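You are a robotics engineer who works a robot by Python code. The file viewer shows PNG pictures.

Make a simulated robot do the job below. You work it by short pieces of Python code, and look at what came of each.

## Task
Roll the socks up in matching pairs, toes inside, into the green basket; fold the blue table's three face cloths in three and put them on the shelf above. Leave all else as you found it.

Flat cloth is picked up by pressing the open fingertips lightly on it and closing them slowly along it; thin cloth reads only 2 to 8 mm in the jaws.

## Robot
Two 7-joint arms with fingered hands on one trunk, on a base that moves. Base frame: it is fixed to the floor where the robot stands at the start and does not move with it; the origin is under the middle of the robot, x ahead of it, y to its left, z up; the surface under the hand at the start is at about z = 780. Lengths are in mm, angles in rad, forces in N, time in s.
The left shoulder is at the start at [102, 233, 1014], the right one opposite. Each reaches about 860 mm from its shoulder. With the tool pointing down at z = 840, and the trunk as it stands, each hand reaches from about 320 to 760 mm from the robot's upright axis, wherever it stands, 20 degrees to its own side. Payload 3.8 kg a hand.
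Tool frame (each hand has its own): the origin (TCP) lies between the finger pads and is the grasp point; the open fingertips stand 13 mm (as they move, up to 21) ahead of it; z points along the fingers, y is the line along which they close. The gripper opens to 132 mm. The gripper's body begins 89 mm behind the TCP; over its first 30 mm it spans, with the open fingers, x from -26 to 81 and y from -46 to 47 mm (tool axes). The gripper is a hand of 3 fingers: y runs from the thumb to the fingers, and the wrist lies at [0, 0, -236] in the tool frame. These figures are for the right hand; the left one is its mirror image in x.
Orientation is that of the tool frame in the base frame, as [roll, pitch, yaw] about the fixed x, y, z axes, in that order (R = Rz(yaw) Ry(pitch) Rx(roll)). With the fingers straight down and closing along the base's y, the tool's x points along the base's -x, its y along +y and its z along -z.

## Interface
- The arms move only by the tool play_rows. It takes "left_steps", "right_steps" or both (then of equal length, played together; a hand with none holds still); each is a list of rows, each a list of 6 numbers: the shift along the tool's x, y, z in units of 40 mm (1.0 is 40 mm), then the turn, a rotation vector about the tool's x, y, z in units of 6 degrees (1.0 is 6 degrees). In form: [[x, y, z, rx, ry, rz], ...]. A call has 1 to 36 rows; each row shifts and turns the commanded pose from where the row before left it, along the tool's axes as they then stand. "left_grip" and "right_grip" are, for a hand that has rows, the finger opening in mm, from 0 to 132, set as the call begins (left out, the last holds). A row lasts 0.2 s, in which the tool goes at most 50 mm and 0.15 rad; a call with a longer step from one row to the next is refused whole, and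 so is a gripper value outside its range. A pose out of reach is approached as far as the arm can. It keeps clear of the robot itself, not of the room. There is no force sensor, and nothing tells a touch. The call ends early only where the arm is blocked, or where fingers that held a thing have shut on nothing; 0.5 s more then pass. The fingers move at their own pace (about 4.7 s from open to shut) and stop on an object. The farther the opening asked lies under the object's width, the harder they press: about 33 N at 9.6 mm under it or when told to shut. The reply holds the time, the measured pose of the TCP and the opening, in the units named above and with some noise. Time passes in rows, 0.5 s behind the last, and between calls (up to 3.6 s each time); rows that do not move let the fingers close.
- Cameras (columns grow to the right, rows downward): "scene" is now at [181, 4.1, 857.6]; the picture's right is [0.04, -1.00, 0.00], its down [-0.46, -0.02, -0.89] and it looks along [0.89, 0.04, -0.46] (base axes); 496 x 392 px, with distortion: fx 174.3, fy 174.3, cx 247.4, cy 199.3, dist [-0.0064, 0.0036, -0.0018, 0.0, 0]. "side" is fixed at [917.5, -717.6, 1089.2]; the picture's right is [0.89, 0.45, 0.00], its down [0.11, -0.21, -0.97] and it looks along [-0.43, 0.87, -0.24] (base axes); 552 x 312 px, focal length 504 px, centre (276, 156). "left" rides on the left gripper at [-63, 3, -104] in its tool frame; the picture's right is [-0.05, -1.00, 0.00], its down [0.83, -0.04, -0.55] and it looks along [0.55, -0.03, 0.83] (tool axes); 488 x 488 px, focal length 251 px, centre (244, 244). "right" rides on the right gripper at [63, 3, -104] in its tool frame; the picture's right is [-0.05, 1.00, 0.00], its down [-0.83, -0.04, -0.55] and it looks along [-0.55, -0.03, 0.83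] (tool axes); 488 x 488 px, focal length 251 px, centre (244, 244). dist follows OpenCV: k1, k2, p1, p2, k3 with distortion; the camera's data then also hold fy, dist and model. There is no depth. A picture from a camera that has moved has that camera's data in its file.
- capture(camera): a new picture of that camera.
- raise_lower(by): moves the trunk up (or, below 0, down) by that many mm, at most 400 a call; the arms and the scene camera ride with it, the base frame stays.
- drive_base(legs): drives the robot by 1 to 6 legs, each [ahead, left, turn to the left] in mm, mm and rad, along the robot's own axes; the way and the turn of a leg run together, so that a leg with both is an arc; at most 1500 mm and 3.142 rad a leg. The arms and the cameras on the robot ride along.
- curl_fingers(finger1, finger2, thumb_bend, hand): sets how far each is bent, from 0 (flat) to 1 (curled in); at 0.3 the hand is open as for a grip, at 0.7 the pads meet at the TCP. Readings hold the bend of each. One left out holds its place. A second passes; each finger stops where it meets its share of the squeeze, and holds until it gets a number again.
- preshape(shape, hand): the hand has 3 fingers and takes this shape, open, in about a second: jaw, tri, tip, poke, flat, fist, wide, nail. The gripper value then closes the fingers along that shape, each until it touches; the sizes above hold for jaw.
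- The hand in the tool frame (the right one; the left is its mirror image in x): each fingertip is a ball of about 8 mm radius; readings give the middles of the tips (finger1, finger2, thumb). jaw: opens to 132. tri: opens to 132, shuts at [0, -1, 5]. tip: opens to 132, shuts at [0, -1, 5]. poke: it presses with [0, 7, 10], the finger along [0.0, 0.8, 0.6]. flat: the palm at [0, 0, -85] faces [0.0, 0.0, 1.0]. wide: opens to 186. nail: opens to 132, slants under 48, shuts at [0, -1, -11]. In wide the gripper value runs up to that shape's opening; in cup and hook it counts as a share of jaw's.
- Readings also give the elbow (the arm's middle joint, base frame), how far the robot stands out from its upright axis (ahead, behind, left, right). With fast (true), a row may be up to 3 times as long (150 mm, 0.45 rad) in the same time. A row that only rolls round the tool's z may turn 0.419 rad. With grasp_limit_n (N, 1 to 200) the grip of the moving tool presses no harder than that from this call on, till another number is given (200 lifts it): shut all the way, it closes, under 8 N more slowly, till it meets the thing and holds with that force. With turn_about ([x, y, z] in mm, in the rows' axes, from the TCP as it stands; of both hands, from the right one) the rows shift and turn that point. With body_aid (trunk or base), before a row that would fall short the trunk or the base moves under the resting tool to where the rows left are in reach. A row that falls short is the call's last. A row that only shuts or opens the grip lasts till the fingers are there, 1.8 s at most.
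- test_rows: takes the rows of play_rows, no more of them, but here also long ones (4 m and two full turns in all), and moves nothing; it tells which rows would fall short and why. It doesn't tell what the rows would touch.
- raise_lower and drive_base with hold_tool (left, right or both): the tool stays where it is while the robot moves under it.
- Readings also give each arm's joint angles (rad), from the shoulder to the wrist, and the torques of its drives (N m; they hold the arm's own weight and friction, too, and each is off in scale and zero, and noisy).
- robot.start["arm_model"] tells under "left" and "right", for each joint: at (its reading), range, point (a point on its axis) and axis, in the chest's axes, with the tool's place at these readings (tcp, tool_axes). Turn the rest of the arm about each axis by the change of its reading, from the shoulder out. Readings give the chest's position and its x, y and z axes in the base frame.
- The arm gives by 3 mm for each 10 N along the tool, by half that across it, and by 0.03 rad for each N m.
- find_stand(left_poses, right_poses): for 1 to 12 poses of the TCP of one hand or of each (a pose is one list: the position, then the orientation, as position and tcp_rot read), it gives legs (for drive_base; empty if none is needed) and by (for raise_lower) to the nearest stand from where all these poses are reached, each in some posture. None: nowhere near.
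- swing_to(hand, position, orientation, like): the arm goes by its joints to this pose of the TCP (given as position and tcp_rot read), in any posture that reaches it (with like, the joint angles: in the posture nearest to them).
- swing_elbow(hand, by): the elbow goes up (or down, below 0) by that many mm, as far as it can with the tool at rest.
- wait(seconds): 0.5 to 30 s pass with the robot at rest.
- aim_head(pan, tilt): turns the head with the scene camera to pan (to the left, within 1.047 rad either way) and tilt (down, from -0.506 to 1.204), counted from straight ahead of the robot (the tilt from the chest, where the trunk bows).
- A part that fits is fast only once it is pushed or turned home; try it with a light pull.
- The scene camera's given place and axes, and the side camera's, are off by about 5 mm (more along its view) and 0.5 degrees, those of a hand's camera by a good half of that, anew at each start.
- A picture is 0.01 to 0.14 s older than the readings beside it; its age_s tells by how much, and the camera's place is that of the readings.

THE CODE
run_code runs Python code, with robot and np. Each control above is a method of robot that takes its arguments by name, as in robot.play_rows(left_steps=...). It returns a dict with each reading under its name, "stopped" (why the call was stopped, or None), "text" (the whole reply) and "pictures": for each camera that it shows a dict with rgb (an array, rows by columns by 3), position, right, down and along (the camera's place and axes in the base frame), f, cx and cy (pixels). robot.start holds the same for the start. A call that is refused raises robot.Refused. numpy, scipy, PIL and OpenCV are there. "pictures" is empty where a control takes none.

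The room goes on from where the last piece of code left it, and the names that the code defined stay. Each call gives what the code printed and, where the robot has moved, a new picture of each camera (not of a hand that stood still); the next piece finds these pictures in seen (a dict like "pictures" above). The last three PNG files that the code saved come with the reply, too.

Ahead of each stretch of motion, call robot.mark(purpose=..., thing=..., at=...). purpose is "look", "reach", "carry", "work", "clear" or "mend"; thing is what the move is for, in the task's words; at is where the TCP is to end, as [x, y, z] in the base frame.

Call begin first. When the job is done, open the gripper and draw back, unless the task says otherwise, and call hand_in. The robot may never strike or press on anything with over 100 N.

Request:
begin()

```text
The code runs in /workdir/runs/start0.
t: 0.0
left_position: [476.0, 273.4, 925.8]
left_tcp_rot: [3.14, -0.008, 3.138]
left_gripper_width: 131.9
left_shape: jaw
left_bend: [0.3, 0.3, 0.3]
left_fingertips: [[-12.1, 73.8, 4.6], [12.3, 73.3, 5.0], [-0.3, -74.9, 4.2]]
left_joint angles: [2.299, 1.539, -1.37, 1.913, -1.208, 1.71, -0.665]
left_joint torques: [9.97, 0.64, 6.57, -1.99, -0.12, -0.06, 0.0]
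left_elbow: [276.0, 487.9, 1112.0]
right_position: [583.1, -169.1, 950.6]
right_tcp_rot: [3.135, -0.004, 3.14]
right_gripper_width: 131.9
right_shape: jaw
right_bend: [0.3, 0.3, 0.3]
right_fingertips: [[12.2, 74.4, 4.9], [-11.2, 74.2, 4.5], [-0.2, -74.0, 3.9]]
right_joint angles: [2.423, 1.075, -1.491, 1.381, -1.215, 1.71, 2.417]
right_joint torques: [15.51, 1.7, 6.36, -1.11, -0.05, 0.05, -0.04]
right_elbow: [368.9, -371.0, 1135.1]
trunk travel left (down, up): [-304.0, 177.0]
robot x, y, heading: [-1.1, 0.7, 0.001]
stands out: [640.0, 290.0, 560.0, 440.0]
chest position: [54.5, -0.0, 1005.8]
chest axes: [[0.8457, 0.0, -0.5337], [0.0, 1.0, 0.0], [0.5337, 0.0, 0.8457]]
head pan, tilt: [0.044, 0.48]
at 0 s; pictures: scene, right, left, side
```

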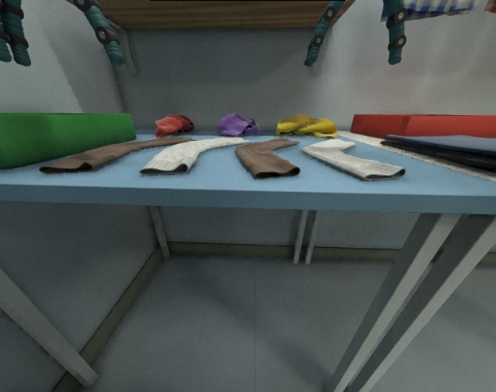

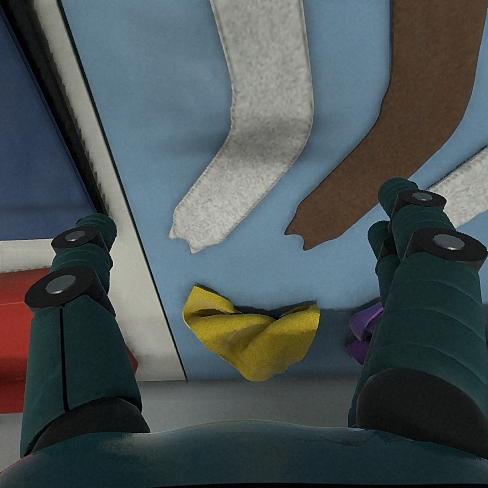

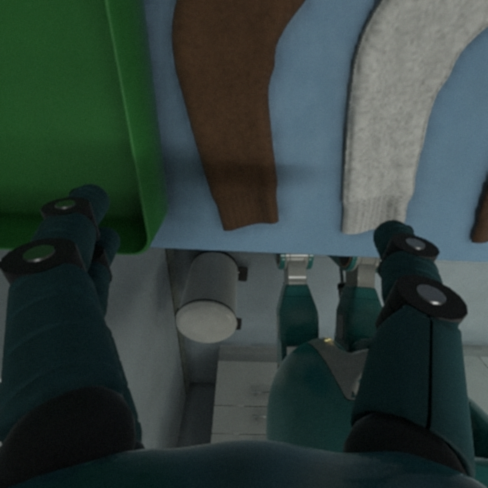

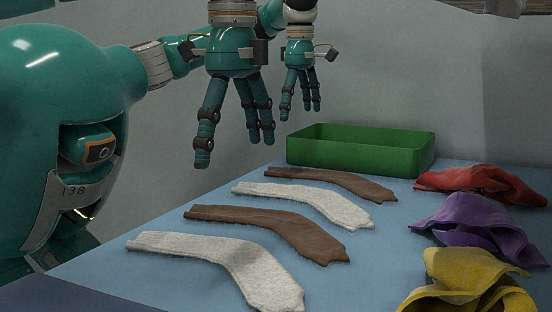

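```python
import numpy as np, cv2, json, os
from PIL import Image
print(os.getcwd())
s=robot.start
for k,v in s.items():
    if k not in('pictures',):
        print(k, ':', v if k!='text' else '')
for c,p in s['pictures'].items():
    print(c,{k:(v if k!='rgb' else v.shape) for k,v in p.items()})
def save(p,name,sc=3,crop=None):
    im=p['rgb'] if isinstance(p,dict) else p
    if crop: im=im[crop[1]:crop[3],crop[0]:crop[2]]
    im=cv2.resize(im,None,fx=sc,fy=sc,interpolation=cv2.INTER_CUBIC)
    Image.fromarray(im).save(name)
save(s['pictures']['scene'],'a.png',3)
save(s['pictures']['side'],'b.png',3)
print([m for m in dir(robot) if not m.startswith('_')])
```

```text
/workdir/runs/start0
stopped : None
text : 
t : 0.0
left_position : [476.0, 273.4, 925.8]
left_tcp_rot : [3.14, -0.008, 3.138]
left_gripper_width : 131.9
left_shape : jaw
left_bend : [0.3, 0.3, 0.3]
left_fingertips : [[-12.1, 73.8, 4.6], [12.3, 73.3, 5.0], [-0.3, -74.9, 4.2]]
left_joint angles : [2.299, 1.539, -1.37, 1.913, -1.208, 1.71, -0.665]
left_joint torques : [9.97, 0.64, 6.57, -1.99, -0.12, -0.06, 0.0]
left_elbow : [276.0, 487.9, 1112.0]
right_position : [583.1, -169.1, 950.6]
right_tcp_rot : [3.135, -0.004, 3.14]
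right_gripper_width : 131.9
right_shape : jaw
right_bend : [0.3, 0.3, 0.3]
right_fingertips : [[12.2, 74.4, 4.9], [-11.2, 74.2, 4.5], [-0.2, -74.0, 3.9]]
right_joint angles : [2.423, 1.075, -1.491, 1.381, -1.215, 1.71, 2.417]
right_joint torques : [15.51, 1.7, 6.36, -1.11, -0.05, 0.05, -0.04]
right_elbow : [368.9, -371.0, 1135.1]
trunk travel left (down, up) : [-304.0, 177.0]
robot x, y, heading : [-1.1, 0.7, 0.001]
stands out : [640.0, 290.0, 560.0, 440.0]
chest position : [54.5, -0.0, 1005.8]
chest axes : [[0.8457, 0.0, -0.5337], [0.0, 1.0, 0.0], [0.5337, 0.0, 0.8457]]
head pan, tilt : [0.044, 0.48]
arm_model : {'left': {'at': [2.29947, 1.53886, -1.37008, 1.91288, -1.20864, 1.7106, -0.6648], 'range': [[-1.15192, 2.96706], [-0.40143, 2.56563], [-2.56563, 2.56563], [0.03491, 2.51327], [-2.86234, 2.86234], [-2.00713, 2.00713], [-3.00197, 3.00197]], 'point': [[20.0, 173.9, 0.0], [35.2, 232.9, 32.5], [58.7, 314.0, 79.5], [130.1, 487.7, 208.2], [184.8, 431.3, 269.7], [274.7, 273.0, 358.1], [303.7, 273.2, 311.4]], 'axis': [[0.0, -0.9553, -0.2955], [-0.6659, -0.2205, 0.7127], [-0.2431, -0.8391, -0.4867], [0.7932, 0.1168, -0.5977], [-0.4444, 0.782, -0.4369], [0.6704, 0.6139, 0.4168], [-0.5265, -0.0023, 0.8502]], 'slides': [False, False, False, False, False, False, False], 'tcp': [399.1, 273.6, 157.2], 'tool_axes': [[-0.8502, 0.0039, -0.5264], [0.0021, 1.0, 0.004], [0.5265, 0.0023, -0.8502]]}, 'right': {'at': [2.42287, 1.07495, -1.49016, 1.38125, -1.2151, 1.71077, 2.41711], 'range': [[-1.15192, 2.96706], [-0.40143, 2.56563], [-2.56563, 2.56563], [0.03491, 2.51327], [-2.86234, 2.86234], [-2.00713, 2.00713], [-3.00197, 3.00197]], 'point': [[20.0, -173.9, 0.0], [33.4, -232.3, 34.2], [78.9, -281.6, 103.8], [196.9, -371.4, 276.5], [254.1, -320.5, 340.5], [351.2, -170.8, 435.8], [380.4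, -170.4, 389.2]], 'axis': [[0.0, -0.9553, 0.2955], [0.7526, -0.1946, -0.629], [0.4705, -0.5095, 0.7205], [-0.7873, 0.1264, 0.6035], [0.48, 0.7399, 0.4714], [-0.6369, 0.6634, -0.3928], [0.5305, 0.0074, -0.8477]], 'slides': [False, False, False, False, False, False, False], 'tcp': [476.6, -169.0, 235.5], 'tool_axes': [[-0.8477, 0.0009, -0.5305], [-0.0032, 1.0, 0.0067], [0.5305, 0.0074, -0.8477]]}}
scene {'position': array([181. ,   4.1, 857.6]), 'right': array([ 0.0438, -0.999 ,  0.    ]), 'down': array([-0.4612, -0.0202, -0.8871]), 'along': array([ 0.8862,  0.0388, -0.4617]), 'f': 174.3, 'cx': 247.4, 'cy': 199.3, 'fy': 174.3, 'dist': array([-0.0064,  0.0036, -0.0018,  0.    ,  0.    ]), 'model': 'radial', 'age_s': 0.043, 'rgb': (392, 496, 3)}
right {'position': array([ 521.3, -165.9, 1055.5]), 'right': array([0.0517, 0.9987, 0.008 ]), 'down': array([ 0.832 , -0.0475,  0.5527]), 'along': array([ 0.5524, -0.022 , -0.8333]), 'f': 251.2, 'cx': 244.0, 'cy': 244.0, 'age_s': 0.042, 'rgb': (488, 488, 3)}
left {'position': array([ 539.5,  276.4, 1030.8]), 'right': array([ 0.0496, -0.9988, -0.0036]), 'down': array([-0.8267, -0.043 ,  0.561 ]), 'along': array([-0.5605, -0.0249, -0.8279]), 'f': 251.2, 'cx': 244.0, 'cy': 244.0, 'age_s': 0.027, 'rgb': (488, 488, 3)}
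side {'position': array([ 917.5, -717.6, 1089.2]), 'right': array([0.8943, 0.4475, 0.    ]), 'down': array([ 0.1054, -0.2106, -0.9719]), 'along': array([-0.4349,  0.8692, -0.2354]), 'f': 503.6, 'cx': 276.0, 'cy': 156.0, 'age_s': 0.032, 'rgb': (312, 552, 3)}
['Refused', 'start']
at 0 s; pictures: a.png, b.png
```

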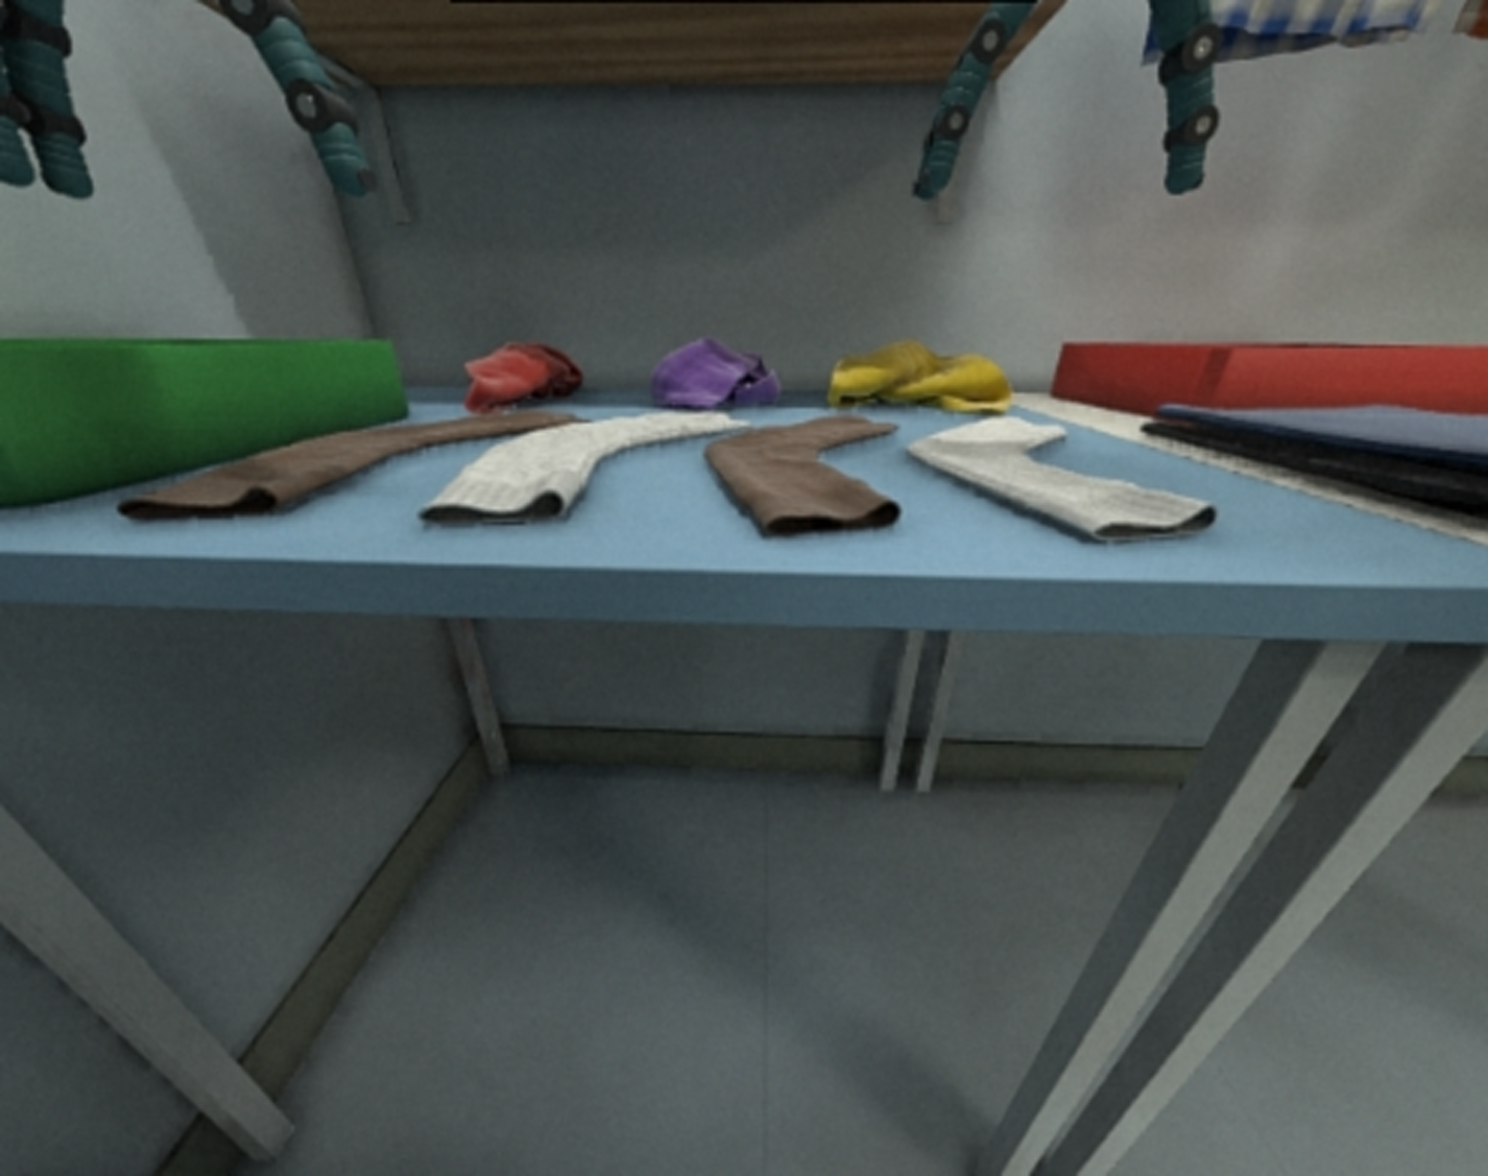

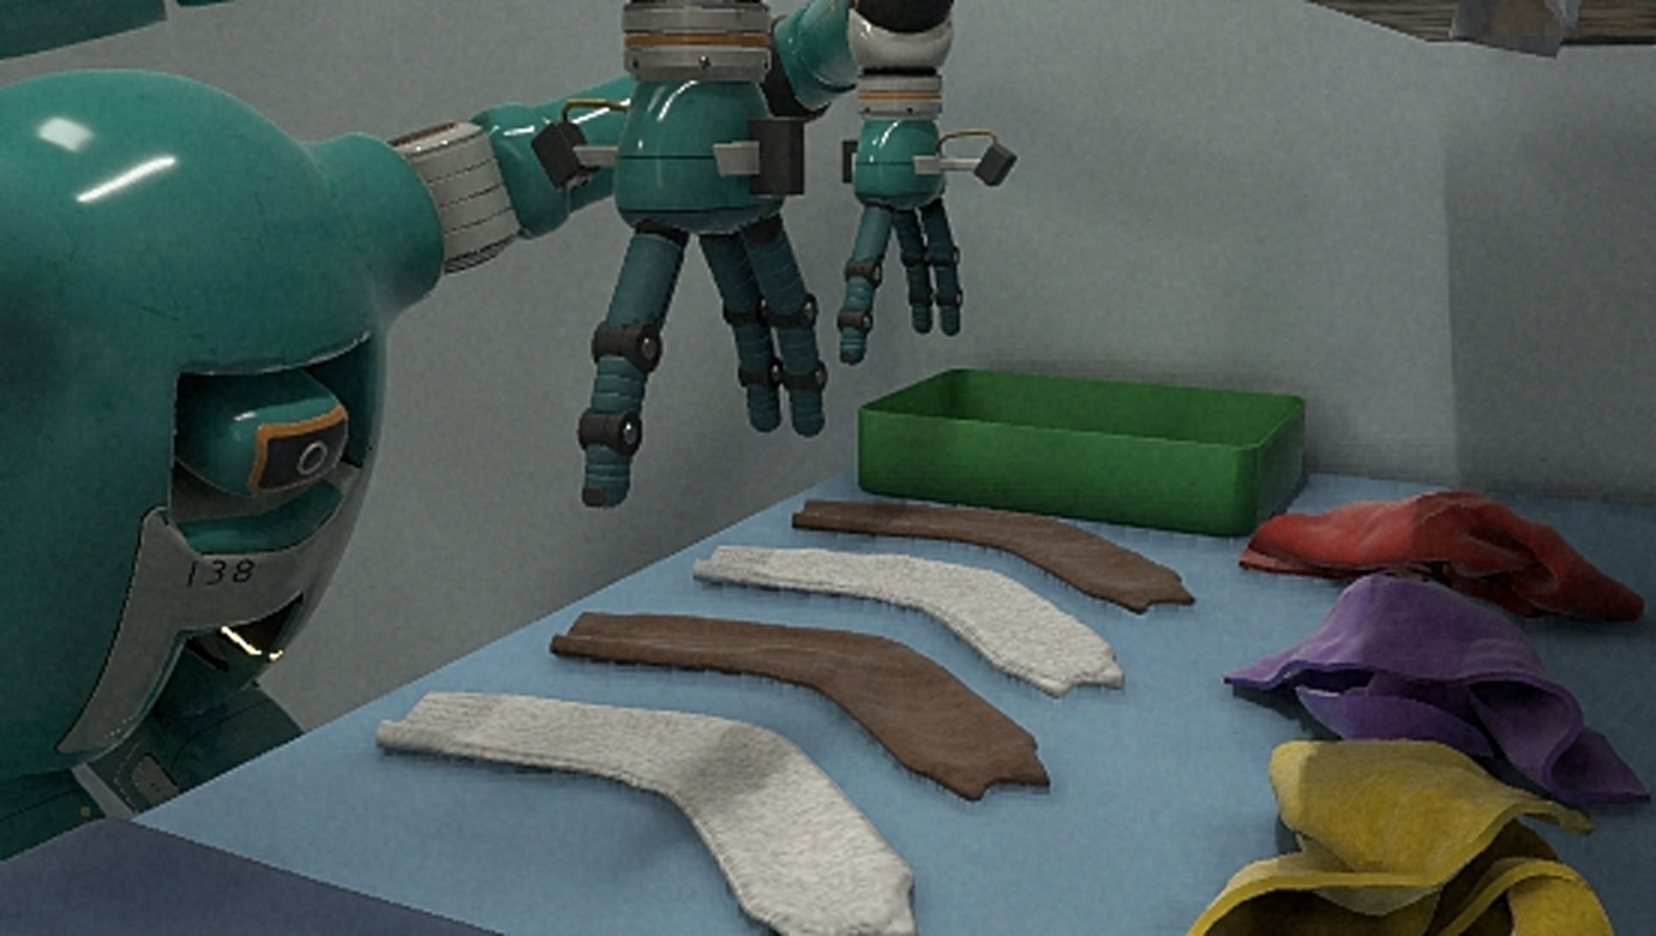

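```python
from scipy.spatial.transform import Rotation as Rot
def proj(p,P):
    P=np.asarray(P,float); d=P-p['position']
    z=d@p['along']; x=(d@p['right'])/z; y=(d@p['down'])/z
    if 'dist' in p and p.get('dist') is not None:
        k1,k2,p1,p2,k3=p['dist']; r2=x*x+y*y
        rad=1+k1*r2+k2*r2*r2+k3*r2**3
        x,y=x*rad+2*p1*x*y+p2*(r2+2*x*x), y*rad+p1*(r2+2*y*y)+2*p2*x*y
    u=p['cx']+p['f']*x; v=p['cy']+p.get('fy',p['f'])*y
    u=np.where(z>1,u,-1e4); v=np.where(z>1,v,-1e4)
    return np.stack([u,v],-1)
def ray(p,u,v):
    x=(u-p['cx'])/p['f']; y=(v-p['cy'])/p.get('fy',p['f'])
    if p.get('dist') is not None:
        q=cv2.undistortPoints(np.array([[[x,y]]],float),np.eye(3),np.array(p['dist'],float))[0,0]; x,y=q
    d=p['along']+x*p['right']+y*p['down']
    return d/np.linalg.norm(d)
def bp(p,u,v,z=780):
    d=ray(p,u,v); t=(z-p['position'][2])/d[2]
    return p['position']+t*d
def tri(obs):
    A=np.zeros((3,3));b=np.zeros(3)
    for p,u,v in obs:
        d=ray(p,u,v);M=np.eye(3)-np.outer(d,d);A+=M;b+=M@p['position']
    X=np.linalg.solve(A,b)
    return X,[float(np.linalg.norm(np.cross(X-p['position'],ray(p,u,v)))) for p,u,v in obs]
def ortho(p,z=780,xr=(300,950),yr=(-400,600),s=1.5,grid=50,name=None):
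    # picture: up = +x, left = +y
    H=int((xr[1]-xr[0])*s);W=int((yr[1]-yr[0])*s)
    X=xr[1]-(np.arange(H)+.5)/s; Y=yr[1]-(np.arange(W)+.5)/s
    XX,YY=np.meshgrid(X,Y,indexing='ij')
    uv=proj(p,np.stack([XX,YY,np.full_like(XX,z)],-1)).astype(np.float32)
    im=cv2.remap(p['rgb'],uv[...,0],uv[...,1],cv2.INTER_CUBIC)
    im=np.ascontiguousarray(im)
    if grid:
        ov=im.copy()
        for x in range(int(np.ceil(xr[0]/grid))*grid,int(xr[1])+1,grid):
            r=int((xr[1]-x)*s);cv2.line(ov,(0,r),(W,r),(255,255,255),1)
        for y in range(int(np.ceil(yr[0]/grid))*grid,int(yr[1])+1,grid):
            c=int((yr[1]-y)*s);cv2.line(ov,(c,0),(c,H),(255,255,255),1)
        im=cv2.addWeighted(ov,.3,im,.7,0)
        for x in range(int(np.ceil(xr[0]/grid))*grid,int(xr[1])+1,grid):
            r=int((xr[1]-x)*s);cv2.putText(im,str(x),(2,r-2),0,.45,(255,255,0),1)
        for y in range(int(np.ceil(yr[0]/grid))*grid,int(yr[1])+1,grid):
            c=int((yr[1]-y)*s);cv2.putText(im,str(y),(c+2,12),0,.45,(255,255,0),1)
    if name: Image.fromarray(im).save(name)
    return im
P0=s['pictures']
ortho(P0['right'],name='a.png');ortho(P0['left'],name='b.png');ortho(P0['side'],name='c.png')
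```

```text
at 0 s; pictures: a.png, b.png, c.png
```

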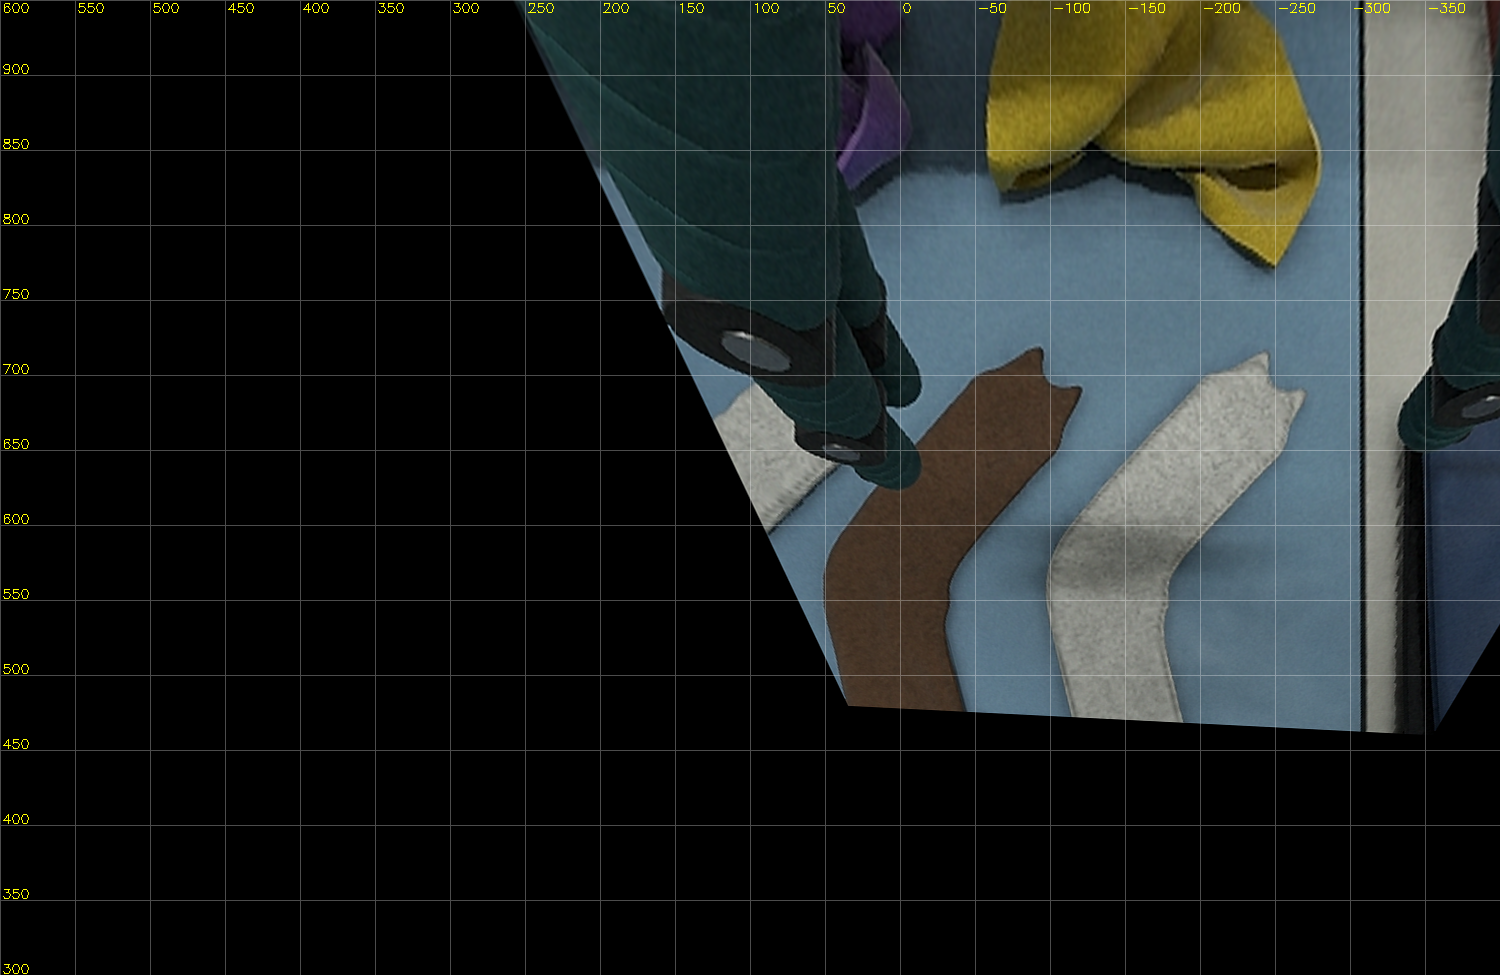

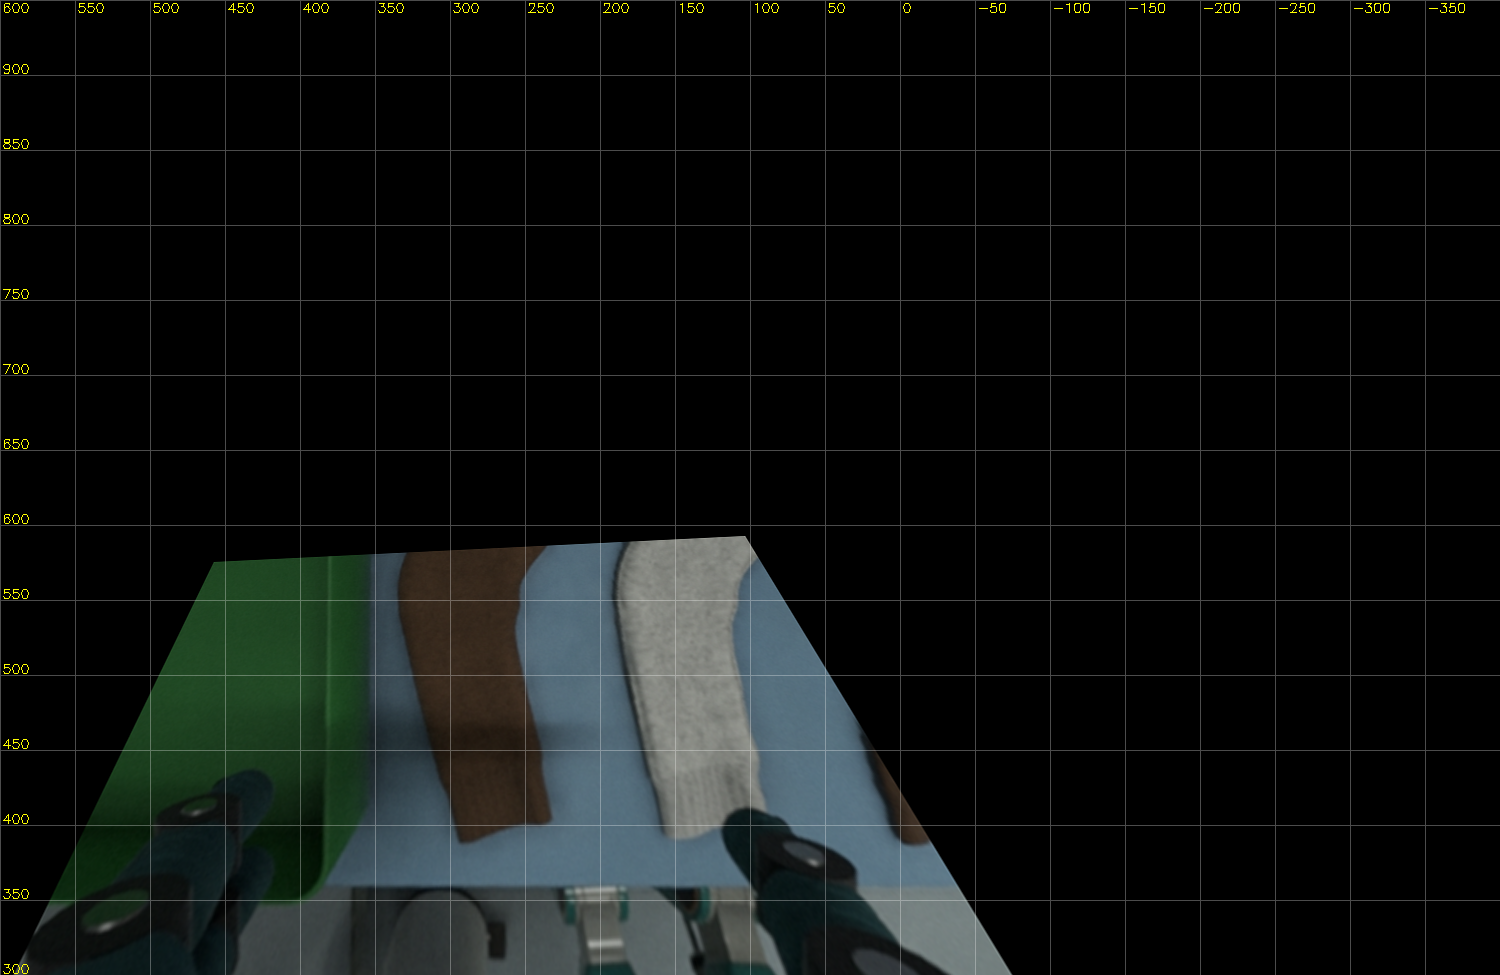

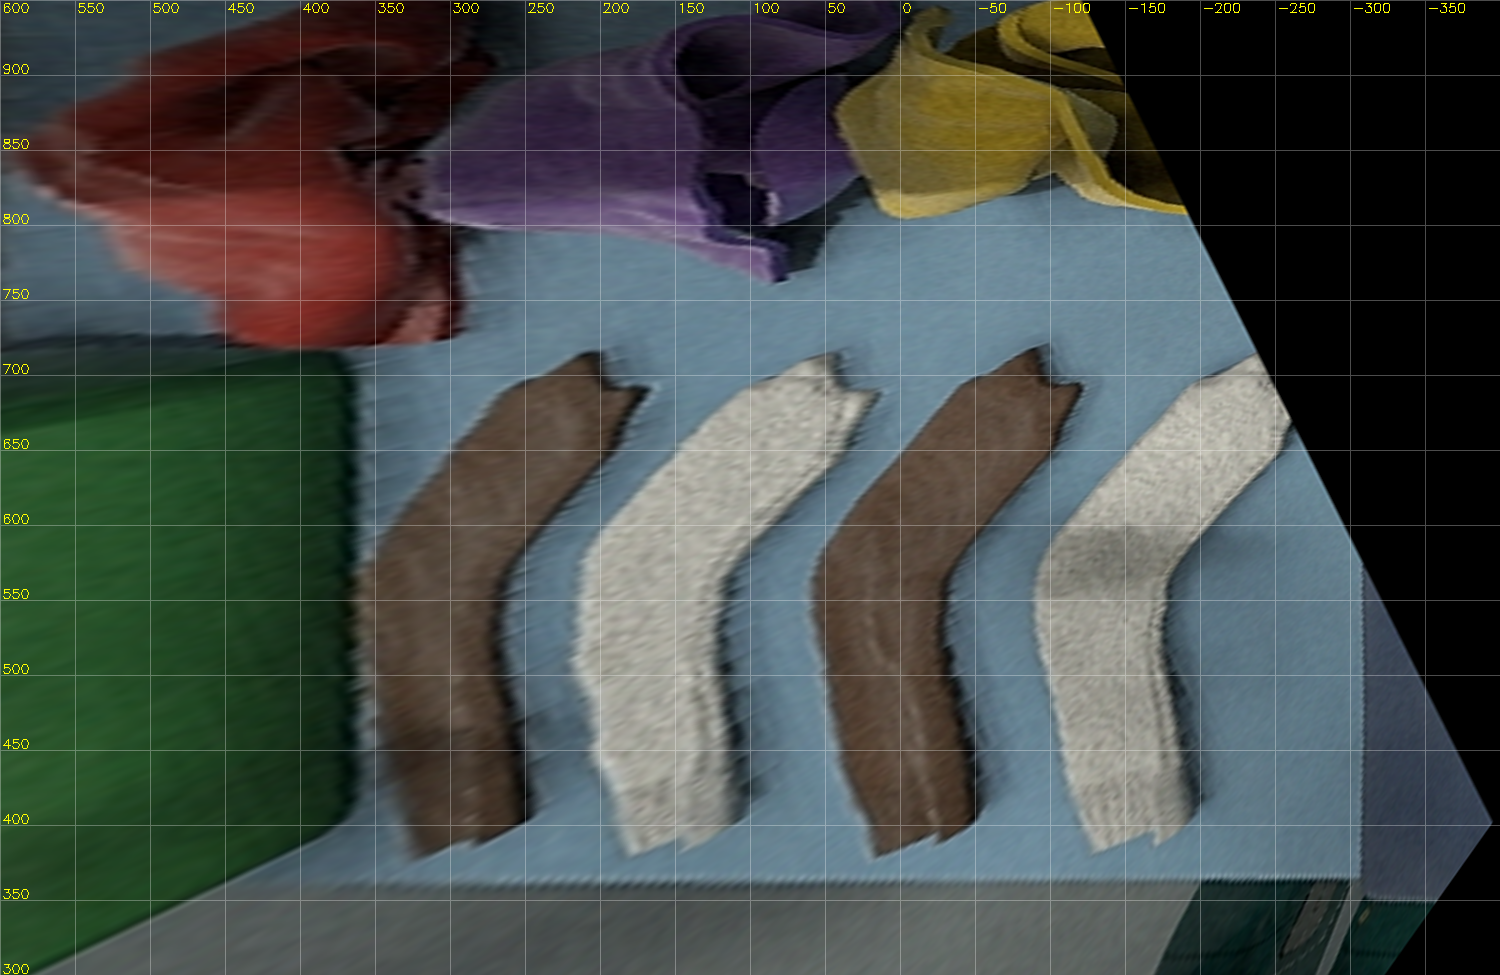

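```python
import time
def show(r,keys=None):
    for k,v in r.items():
        if k in('pictures','text','arm_model'):continue
        if keys is None or any(q in k for q in keys): print(k,':',v)
t0=time.time()
robot.mark(purpose="look",thing="the blue table and the shelf above",at=[583,-169,1120])
r=robot.raise_lower(by=170)
show(r);print(time.time()-t0)
```

```text
stopped : None
t : 2.8
left_position : [477.4, 273.1, 1092.6]
left_tcp_rot : [3.142, -0.011, 3.135]
left_gripper_width : 131.9
left_shape : jaw
left_bend : [0.3, 0.3, 0.3]
left_fingertips : [[-12.1, 73.8, 4.6], [12.3, 73.3, 5.0], [-0.3, -74.9, 4.2]]
left_joint angles : [1.569, 1.201, -0.967, 1.627, -1.41, 1.861, -0.764]
left_joint torques : [13.47, 5.14, 6.98, -0.45, -0.02, 0.04, 0.07]
left_elbow : [261.0, 459.0, 1242.0]
right_position : [585.0, -168.9, 1117.1]
right_tcp_rot : [3.133, -0.007, -3.141]
right_gripper_width : 131.9
right_shape : jaw
right_bend : [0.3, 0.3, 0.3]
right_fingertips : [[12.2, 74.4, 4.9], [-11.2, 74.2, 4.5], [-0.2, -74.0, 3.9]]
right_joint angles : [1.925, 0.763, -1.37, 0.946, -1.321, 1.752, 2.185]
right_joint torques : [17.56, 4.55, 5.1, -0.06, -0.11, 0.15, 0.03]
right_elbow : [330.0, -314.8, 1292.9]
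trunk travel left (down, up) : [-474.0, 7.0]
robot x, y, heading : [-0.9, 0.7, 0.001]
stands out : [640.0, 280.0, 530.0, 380.0]
chest position : [-10.2, -0.1, 1178.4]
chest axes : [[0.9878, 0.0, -0.1555], [0.0, 1.0, 0.0], [0.1555, 0.0, 0.9878]]
head pan, tilt : [0.044, 0.48]
2.020697593688965
at 3 s; pictures: scene, right, left, side
```

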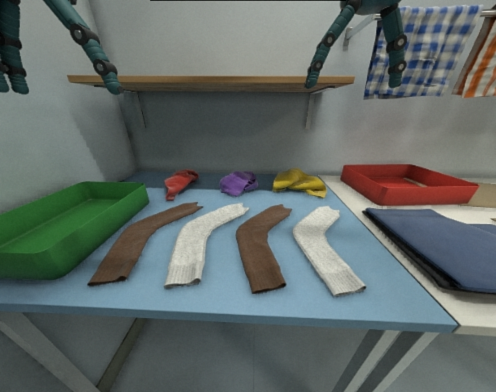

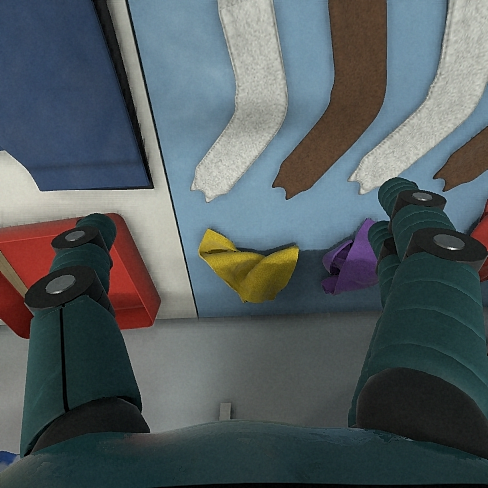

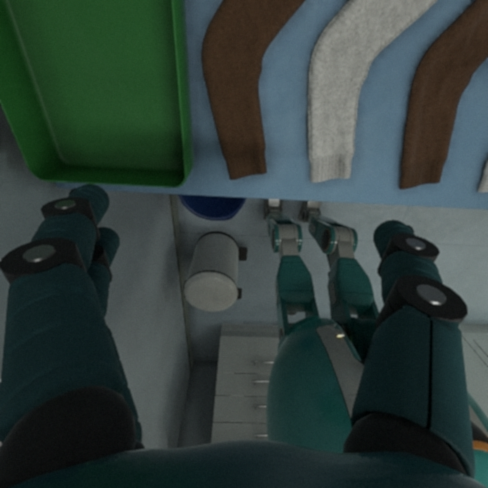

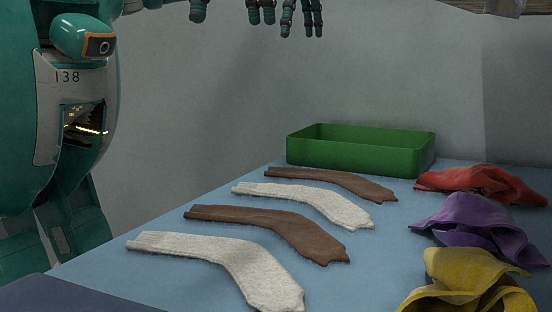

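```python
P1=dict(seen)
for c,p in P1.items(): print(c,{k:(v if k!='rgb' else v.shape) for k,v in p.items()})
def zoom(p,name,crop=None,sc=3,step=20,gamma=1.0,pts=None):
    im=p['rgb']
    if crop is None: crop=(0,0,im.shape[1],im.shape[0])
    im=im[crop[1]:crop[3],crop[0]:crop[2]]
    if gamma!=1: im=(255*(im/255.)**gamma).astype(np.uint8)
    im=np.ascontiguousarray(cv2.resize(im,None,fx=sc,fy=sc,interpolation=cv2.INTER_CUBIC))
    if step:
        for u in range(-(-crop[0]//step)*step,crop[2],step):
            c=int((u-crop[0]+.5)*sc);cv2.line(im,(c,0),(c,8),(255,255,0),1);cv2.putText(im,str(u),(c-10,20),0,.4,(255,255,0),1)
        for v in range(-(-crop[1]//step)*step,crop[3],step):
            c=int((v-crop[1]+.5)*sc);cv2.line(im,(0,c),(8,c),(255,255,0),1);cv2.putText(im,str(v),(10,c+4),0,.4,(255,255,0),1)
    if pts is not None:
        for i,P in enumerate(pts):
            u,v=proj(p,P); c=(int((u-crop[0]+.5)*sc),int((v-crop[1]+.5)*sc))
            cv2.circle(im,c,4,(255,0,255),1);cv2.putText(im,str(i),(c[0]+5,c[1]-5),0,.45,(255,0,255),1)
    if name: Image.fromarray(im).save(name)
    return im
zoom(P1['scene'],'a.png',sc=3,gamma=.8)
ortho(P1['right'],xr=(340,1150),yr=(-400,400),name='b.png')
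ortho(P1['left'],xr=(300,750),yr=(-200,700),name='c.png');
```

```text
scene {'position': array([ 203.7,    4.1, 1061.3]), 'right': array([ 0.0438, -0.999 ,  0.    ]), 'down': array([-0.4622, -0.0202, -0.8865]), 'along': array([ 0.8857,  0.0388, -0.4627]), 'f': 174.3, 'cx': 247.4, 'cy': 199.3, 'fy': 174.3, 'dist': array([-0.0064,  0.0036, -0.0018,  0.    ,  0.    ]), 'model': 'radial', 'age_s': 0.031, 'rgb': (392, 496, 3)}
right {'position': array([ 523.6, -166. , 1222.4]), 'right': array([0.051 , 0.9987, 0.0098]), 'down': array([ 0.8341, -0.048 ,  0.5495]), 'along': array([ 0.5493, -0.0198, -0.8354]), 'f': 251.2, 'cx': 244.0, 'cy': 244.0, 'age_s': 0.031, 'rgb': (488, 488, 3)}
left {'position': array([ 541.1,  276.1, 1197.5]), 'right': array([ 0.0469, -0.9989, -0.0019]), 'down': array([-0.8256, -0.0399,  0.563 ]), 'along': array([-0.5625, -0.0249, -0.8264]), 'f': 251.2, 'cx': 244.0, 'cy': 244.0, 'age_s': 0.049, 'rgb': (488, 488, 3)}
side {'position': array([ 917.5, -717.6, 1089.2]), 'right': array([0.8943, 0.4475, 0.    ]), 'down': array([ 0.1054, -0.2106, -0.9719]), 'along': array([-0.4349,  0.8692, -0.2354]), 'f': 503.6, 'cx': 276.0, 'cy': 156.0, 'age_s': 0.054, 'rgb': (312, 552, 3)}
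at 3 s; pictures: a.png, b.png, c.png
```

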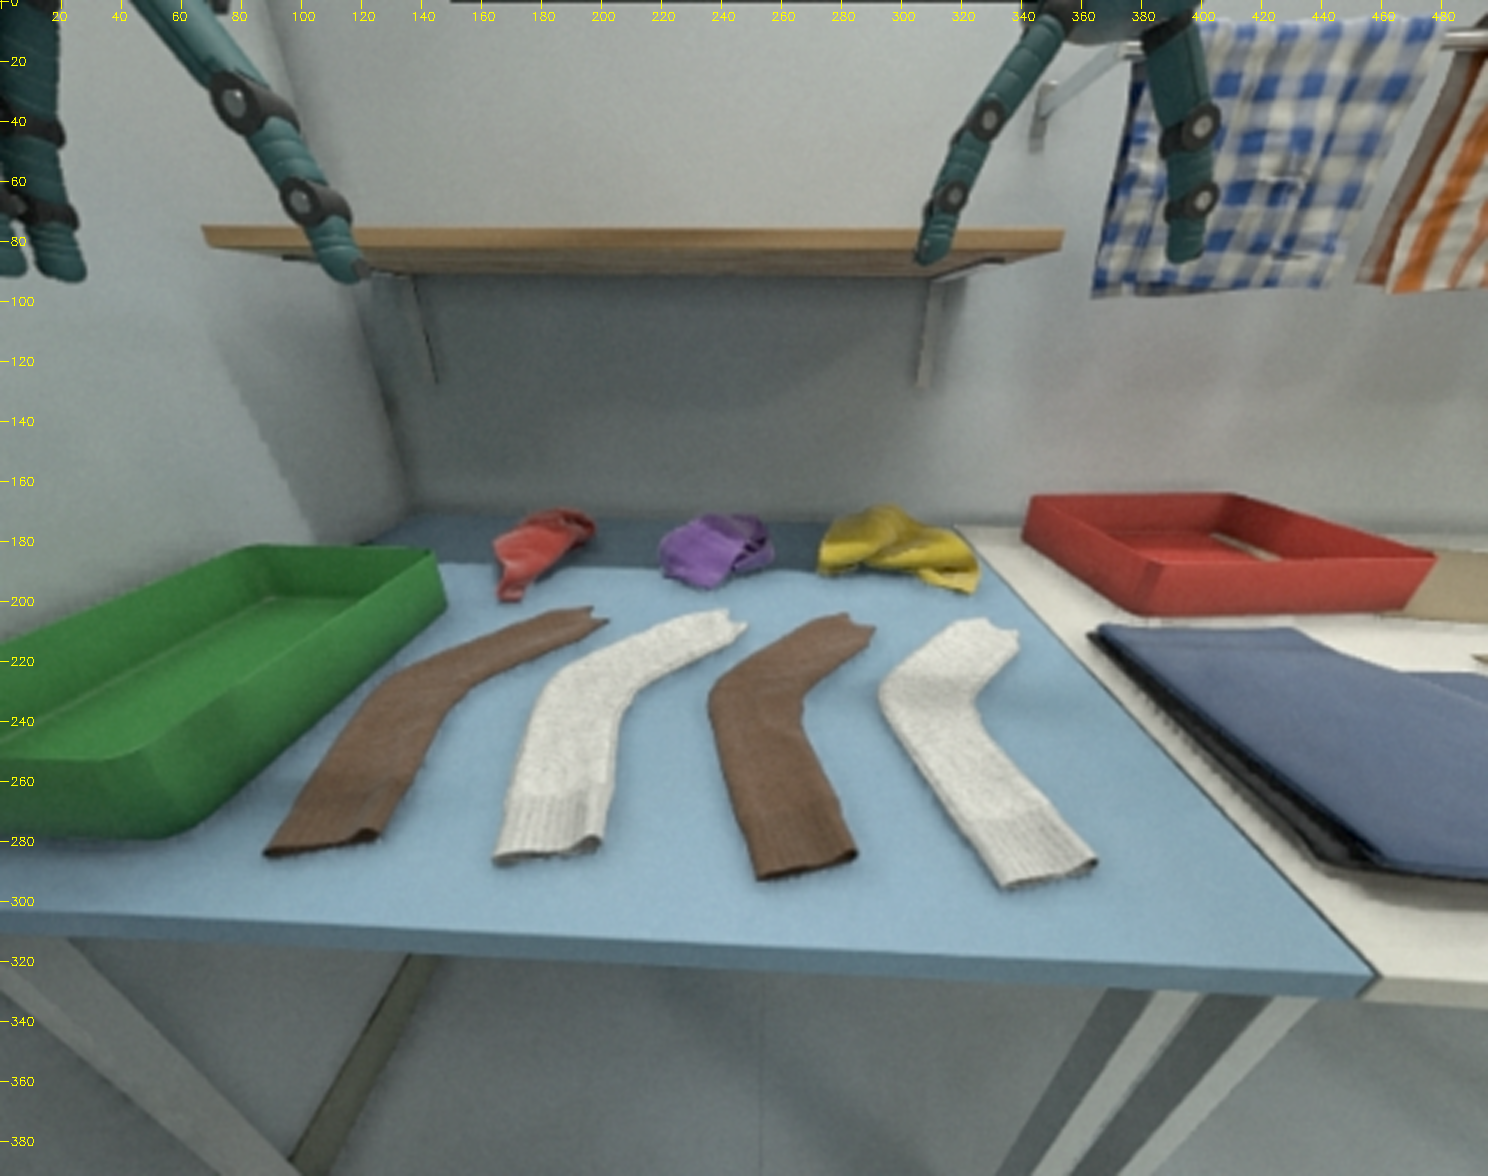

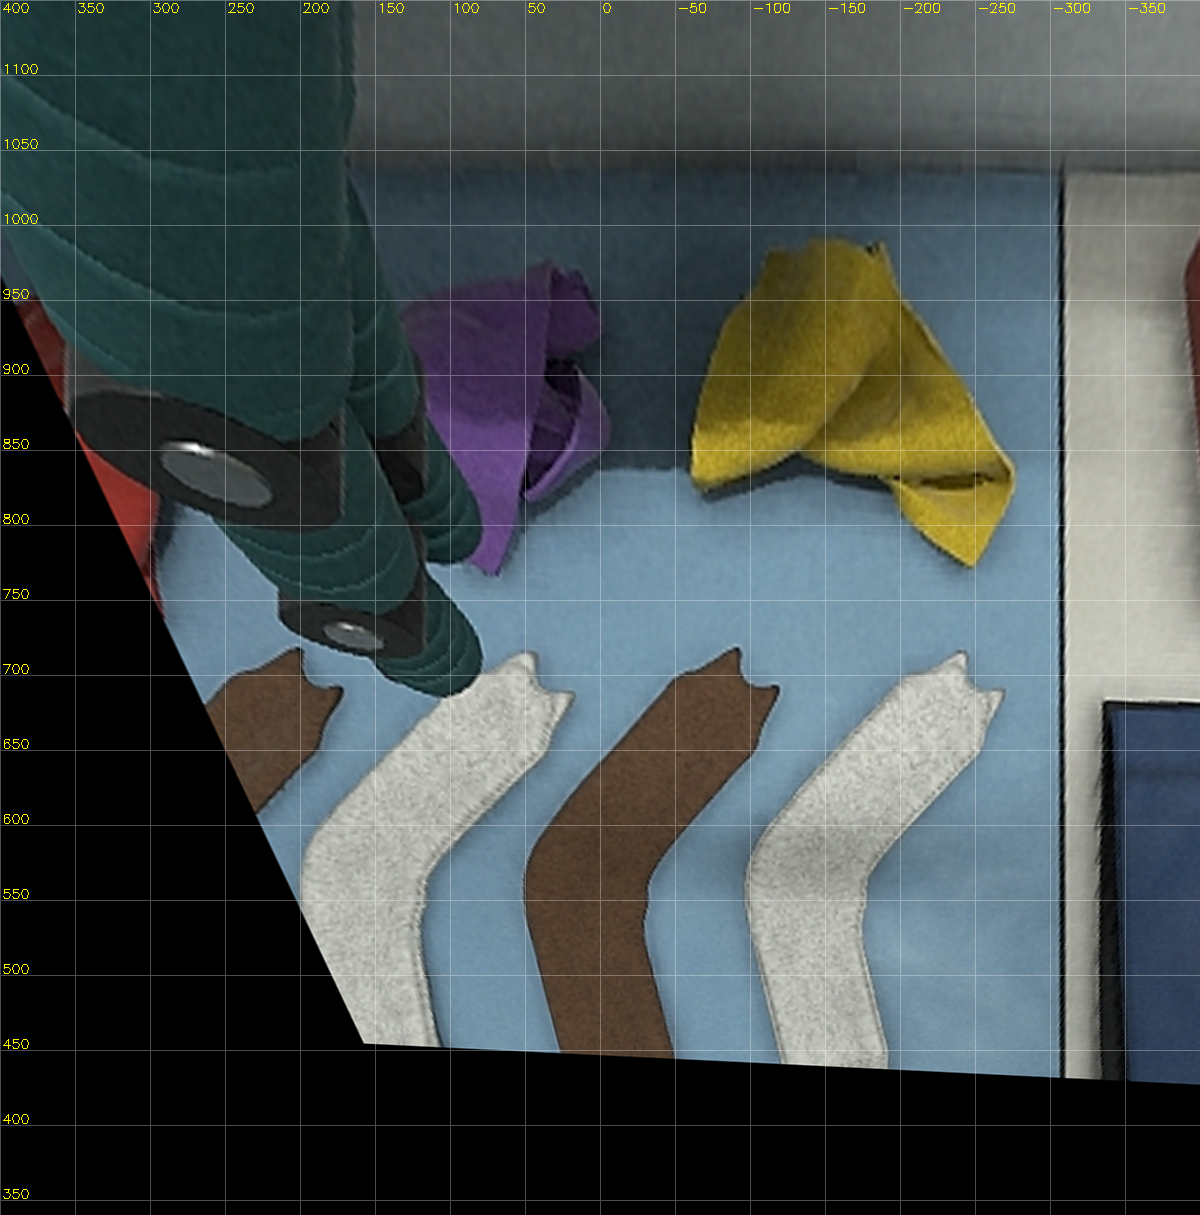

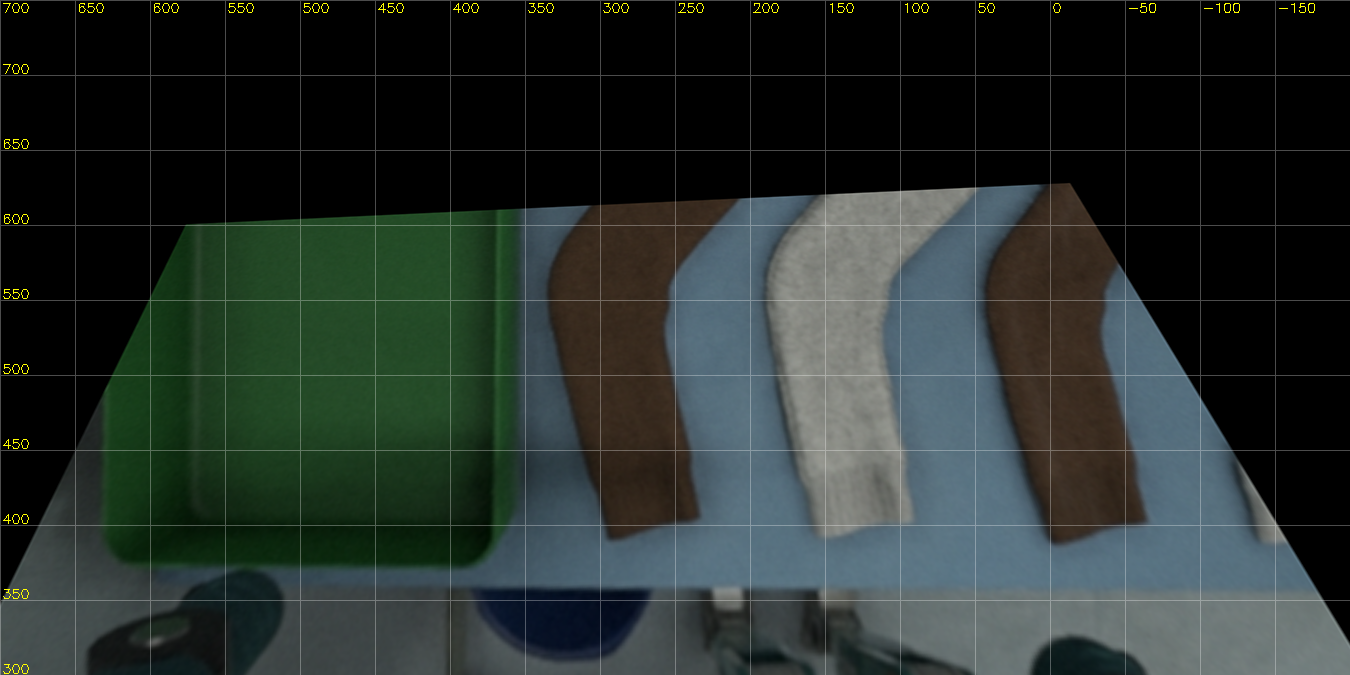

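```python
def bpx(p,u,v,x):
    d=ray(p,u,v); return p['position']+d*(x-p['position'][0])/d[0]
sc0,sc1=P0['scene'],P1['scene']
print('shelf back bottom right',tri([(sc0,333,27.5),(sc1,315,91.5)]))
print('bracket bottom right',tri([(sc0,315,73.5),(sc1,307,128)]))
print('bracket bottom left',tri([(sc0,135,74),(sc1,144,127)]))
for x in (1040,1050,1060): print(x,bpx(sc1,250,91.5,x),bpx(sc0,250,28,x))
for z in (1155,1160,1165,1170): print(z,bp(sc1,353,82.5,z),bp(sc1,69,81.5,z),bp(sc1,315,91.5,z))
# table height from corners
print('table front right corner',bp(sc1,456,324), 'back right',bp(sc1,317,174.5))
print('toe tips',tri([(P0['right'],305,249),(P1['right'],287,199),(sc1,281,204),(P0['side'],349,261)]))
# basket
print('basket rim', tri([(sc1,143,182.5),(P0['side'],417,149)]), tri([(sc1,87,181),(P0['side'],432,133)]))
zoom(P1['side'],'a.png',crop=(400,0,552,60),sc=8,gamma=.7)
zoom(P0['side'],'b.png',crop=(100,150,420,312),sc=5)
zoom(P0['right'],'c.png',crop=(150,100,400,400),sc=4);
```

```text
shelf back bottom right (array([1046.33966455, -252.23514616, 1119.31450746]), [17.37631745663933, 17.376317456639395])
bracket bottom right (array([1053.41263861, -228.72726312,  982.85018069]), [2.9916121716211244, 2.9916121716211714])
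bracket bottom left (array([1044.44276591,  513.52765704,  984.84308135]), [2.3340178838521815, 2.334017883852151])
1040 [1040.           30.06249687 1121.82114002] [1040.           32.14231818 1119.33185397]
1050 [1050.           30.37294165 1122.54481741] [1050.           32.46877124 1122.37879057]
1060 [1060.           30.68338643 1123.26849479] [1060.           32.79522431 1125.42572717]
1155 [1082.04732014 -393.70626143 1155.        ] [1012.06596503  757.85853442 1155.        ] [1516.28648934 -367.34994791 1155.        ]
1160 [1128.91750798 -414.93391679 1160.        ] [1055.20182229  798.08044128 1160.        ] [1586.32845782 -387.17118312 1160.        ]
1165 [1175.78769582 -436.16157215 1165.        ] [1098.33767955  838.30234813 1165.        ] [1656.3704263  -406.99241834 1165.        ]
1170 [1222.65788366 -457.38922751 1170.        ] [1141.47353681  878.52425498 1170.        ] [1726.41239478 -426.81365355 1170.        ]
table front right corner [ 358.39994671 -295.60643299  780.        ] back right [1012.92621982 -294.46042584  780.        ]
toe tips (array([717.9439415 , -88.97709672, 778.25705337]), [2.64177287519719, 0.9686227421300676, 3.134559454853504, 1.5887838287326352])
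basket rim (array([715.30117416, 366.43950809, 847.7635537 ]), [0.2762729301319226, 0.27627293013173804]) (array([714.06132082, 554.05621952, 849.96451164]), [0.4965901874961252, 0.49659018749588413])
at 3 s; pictures: a.png, b.png, c.png
```

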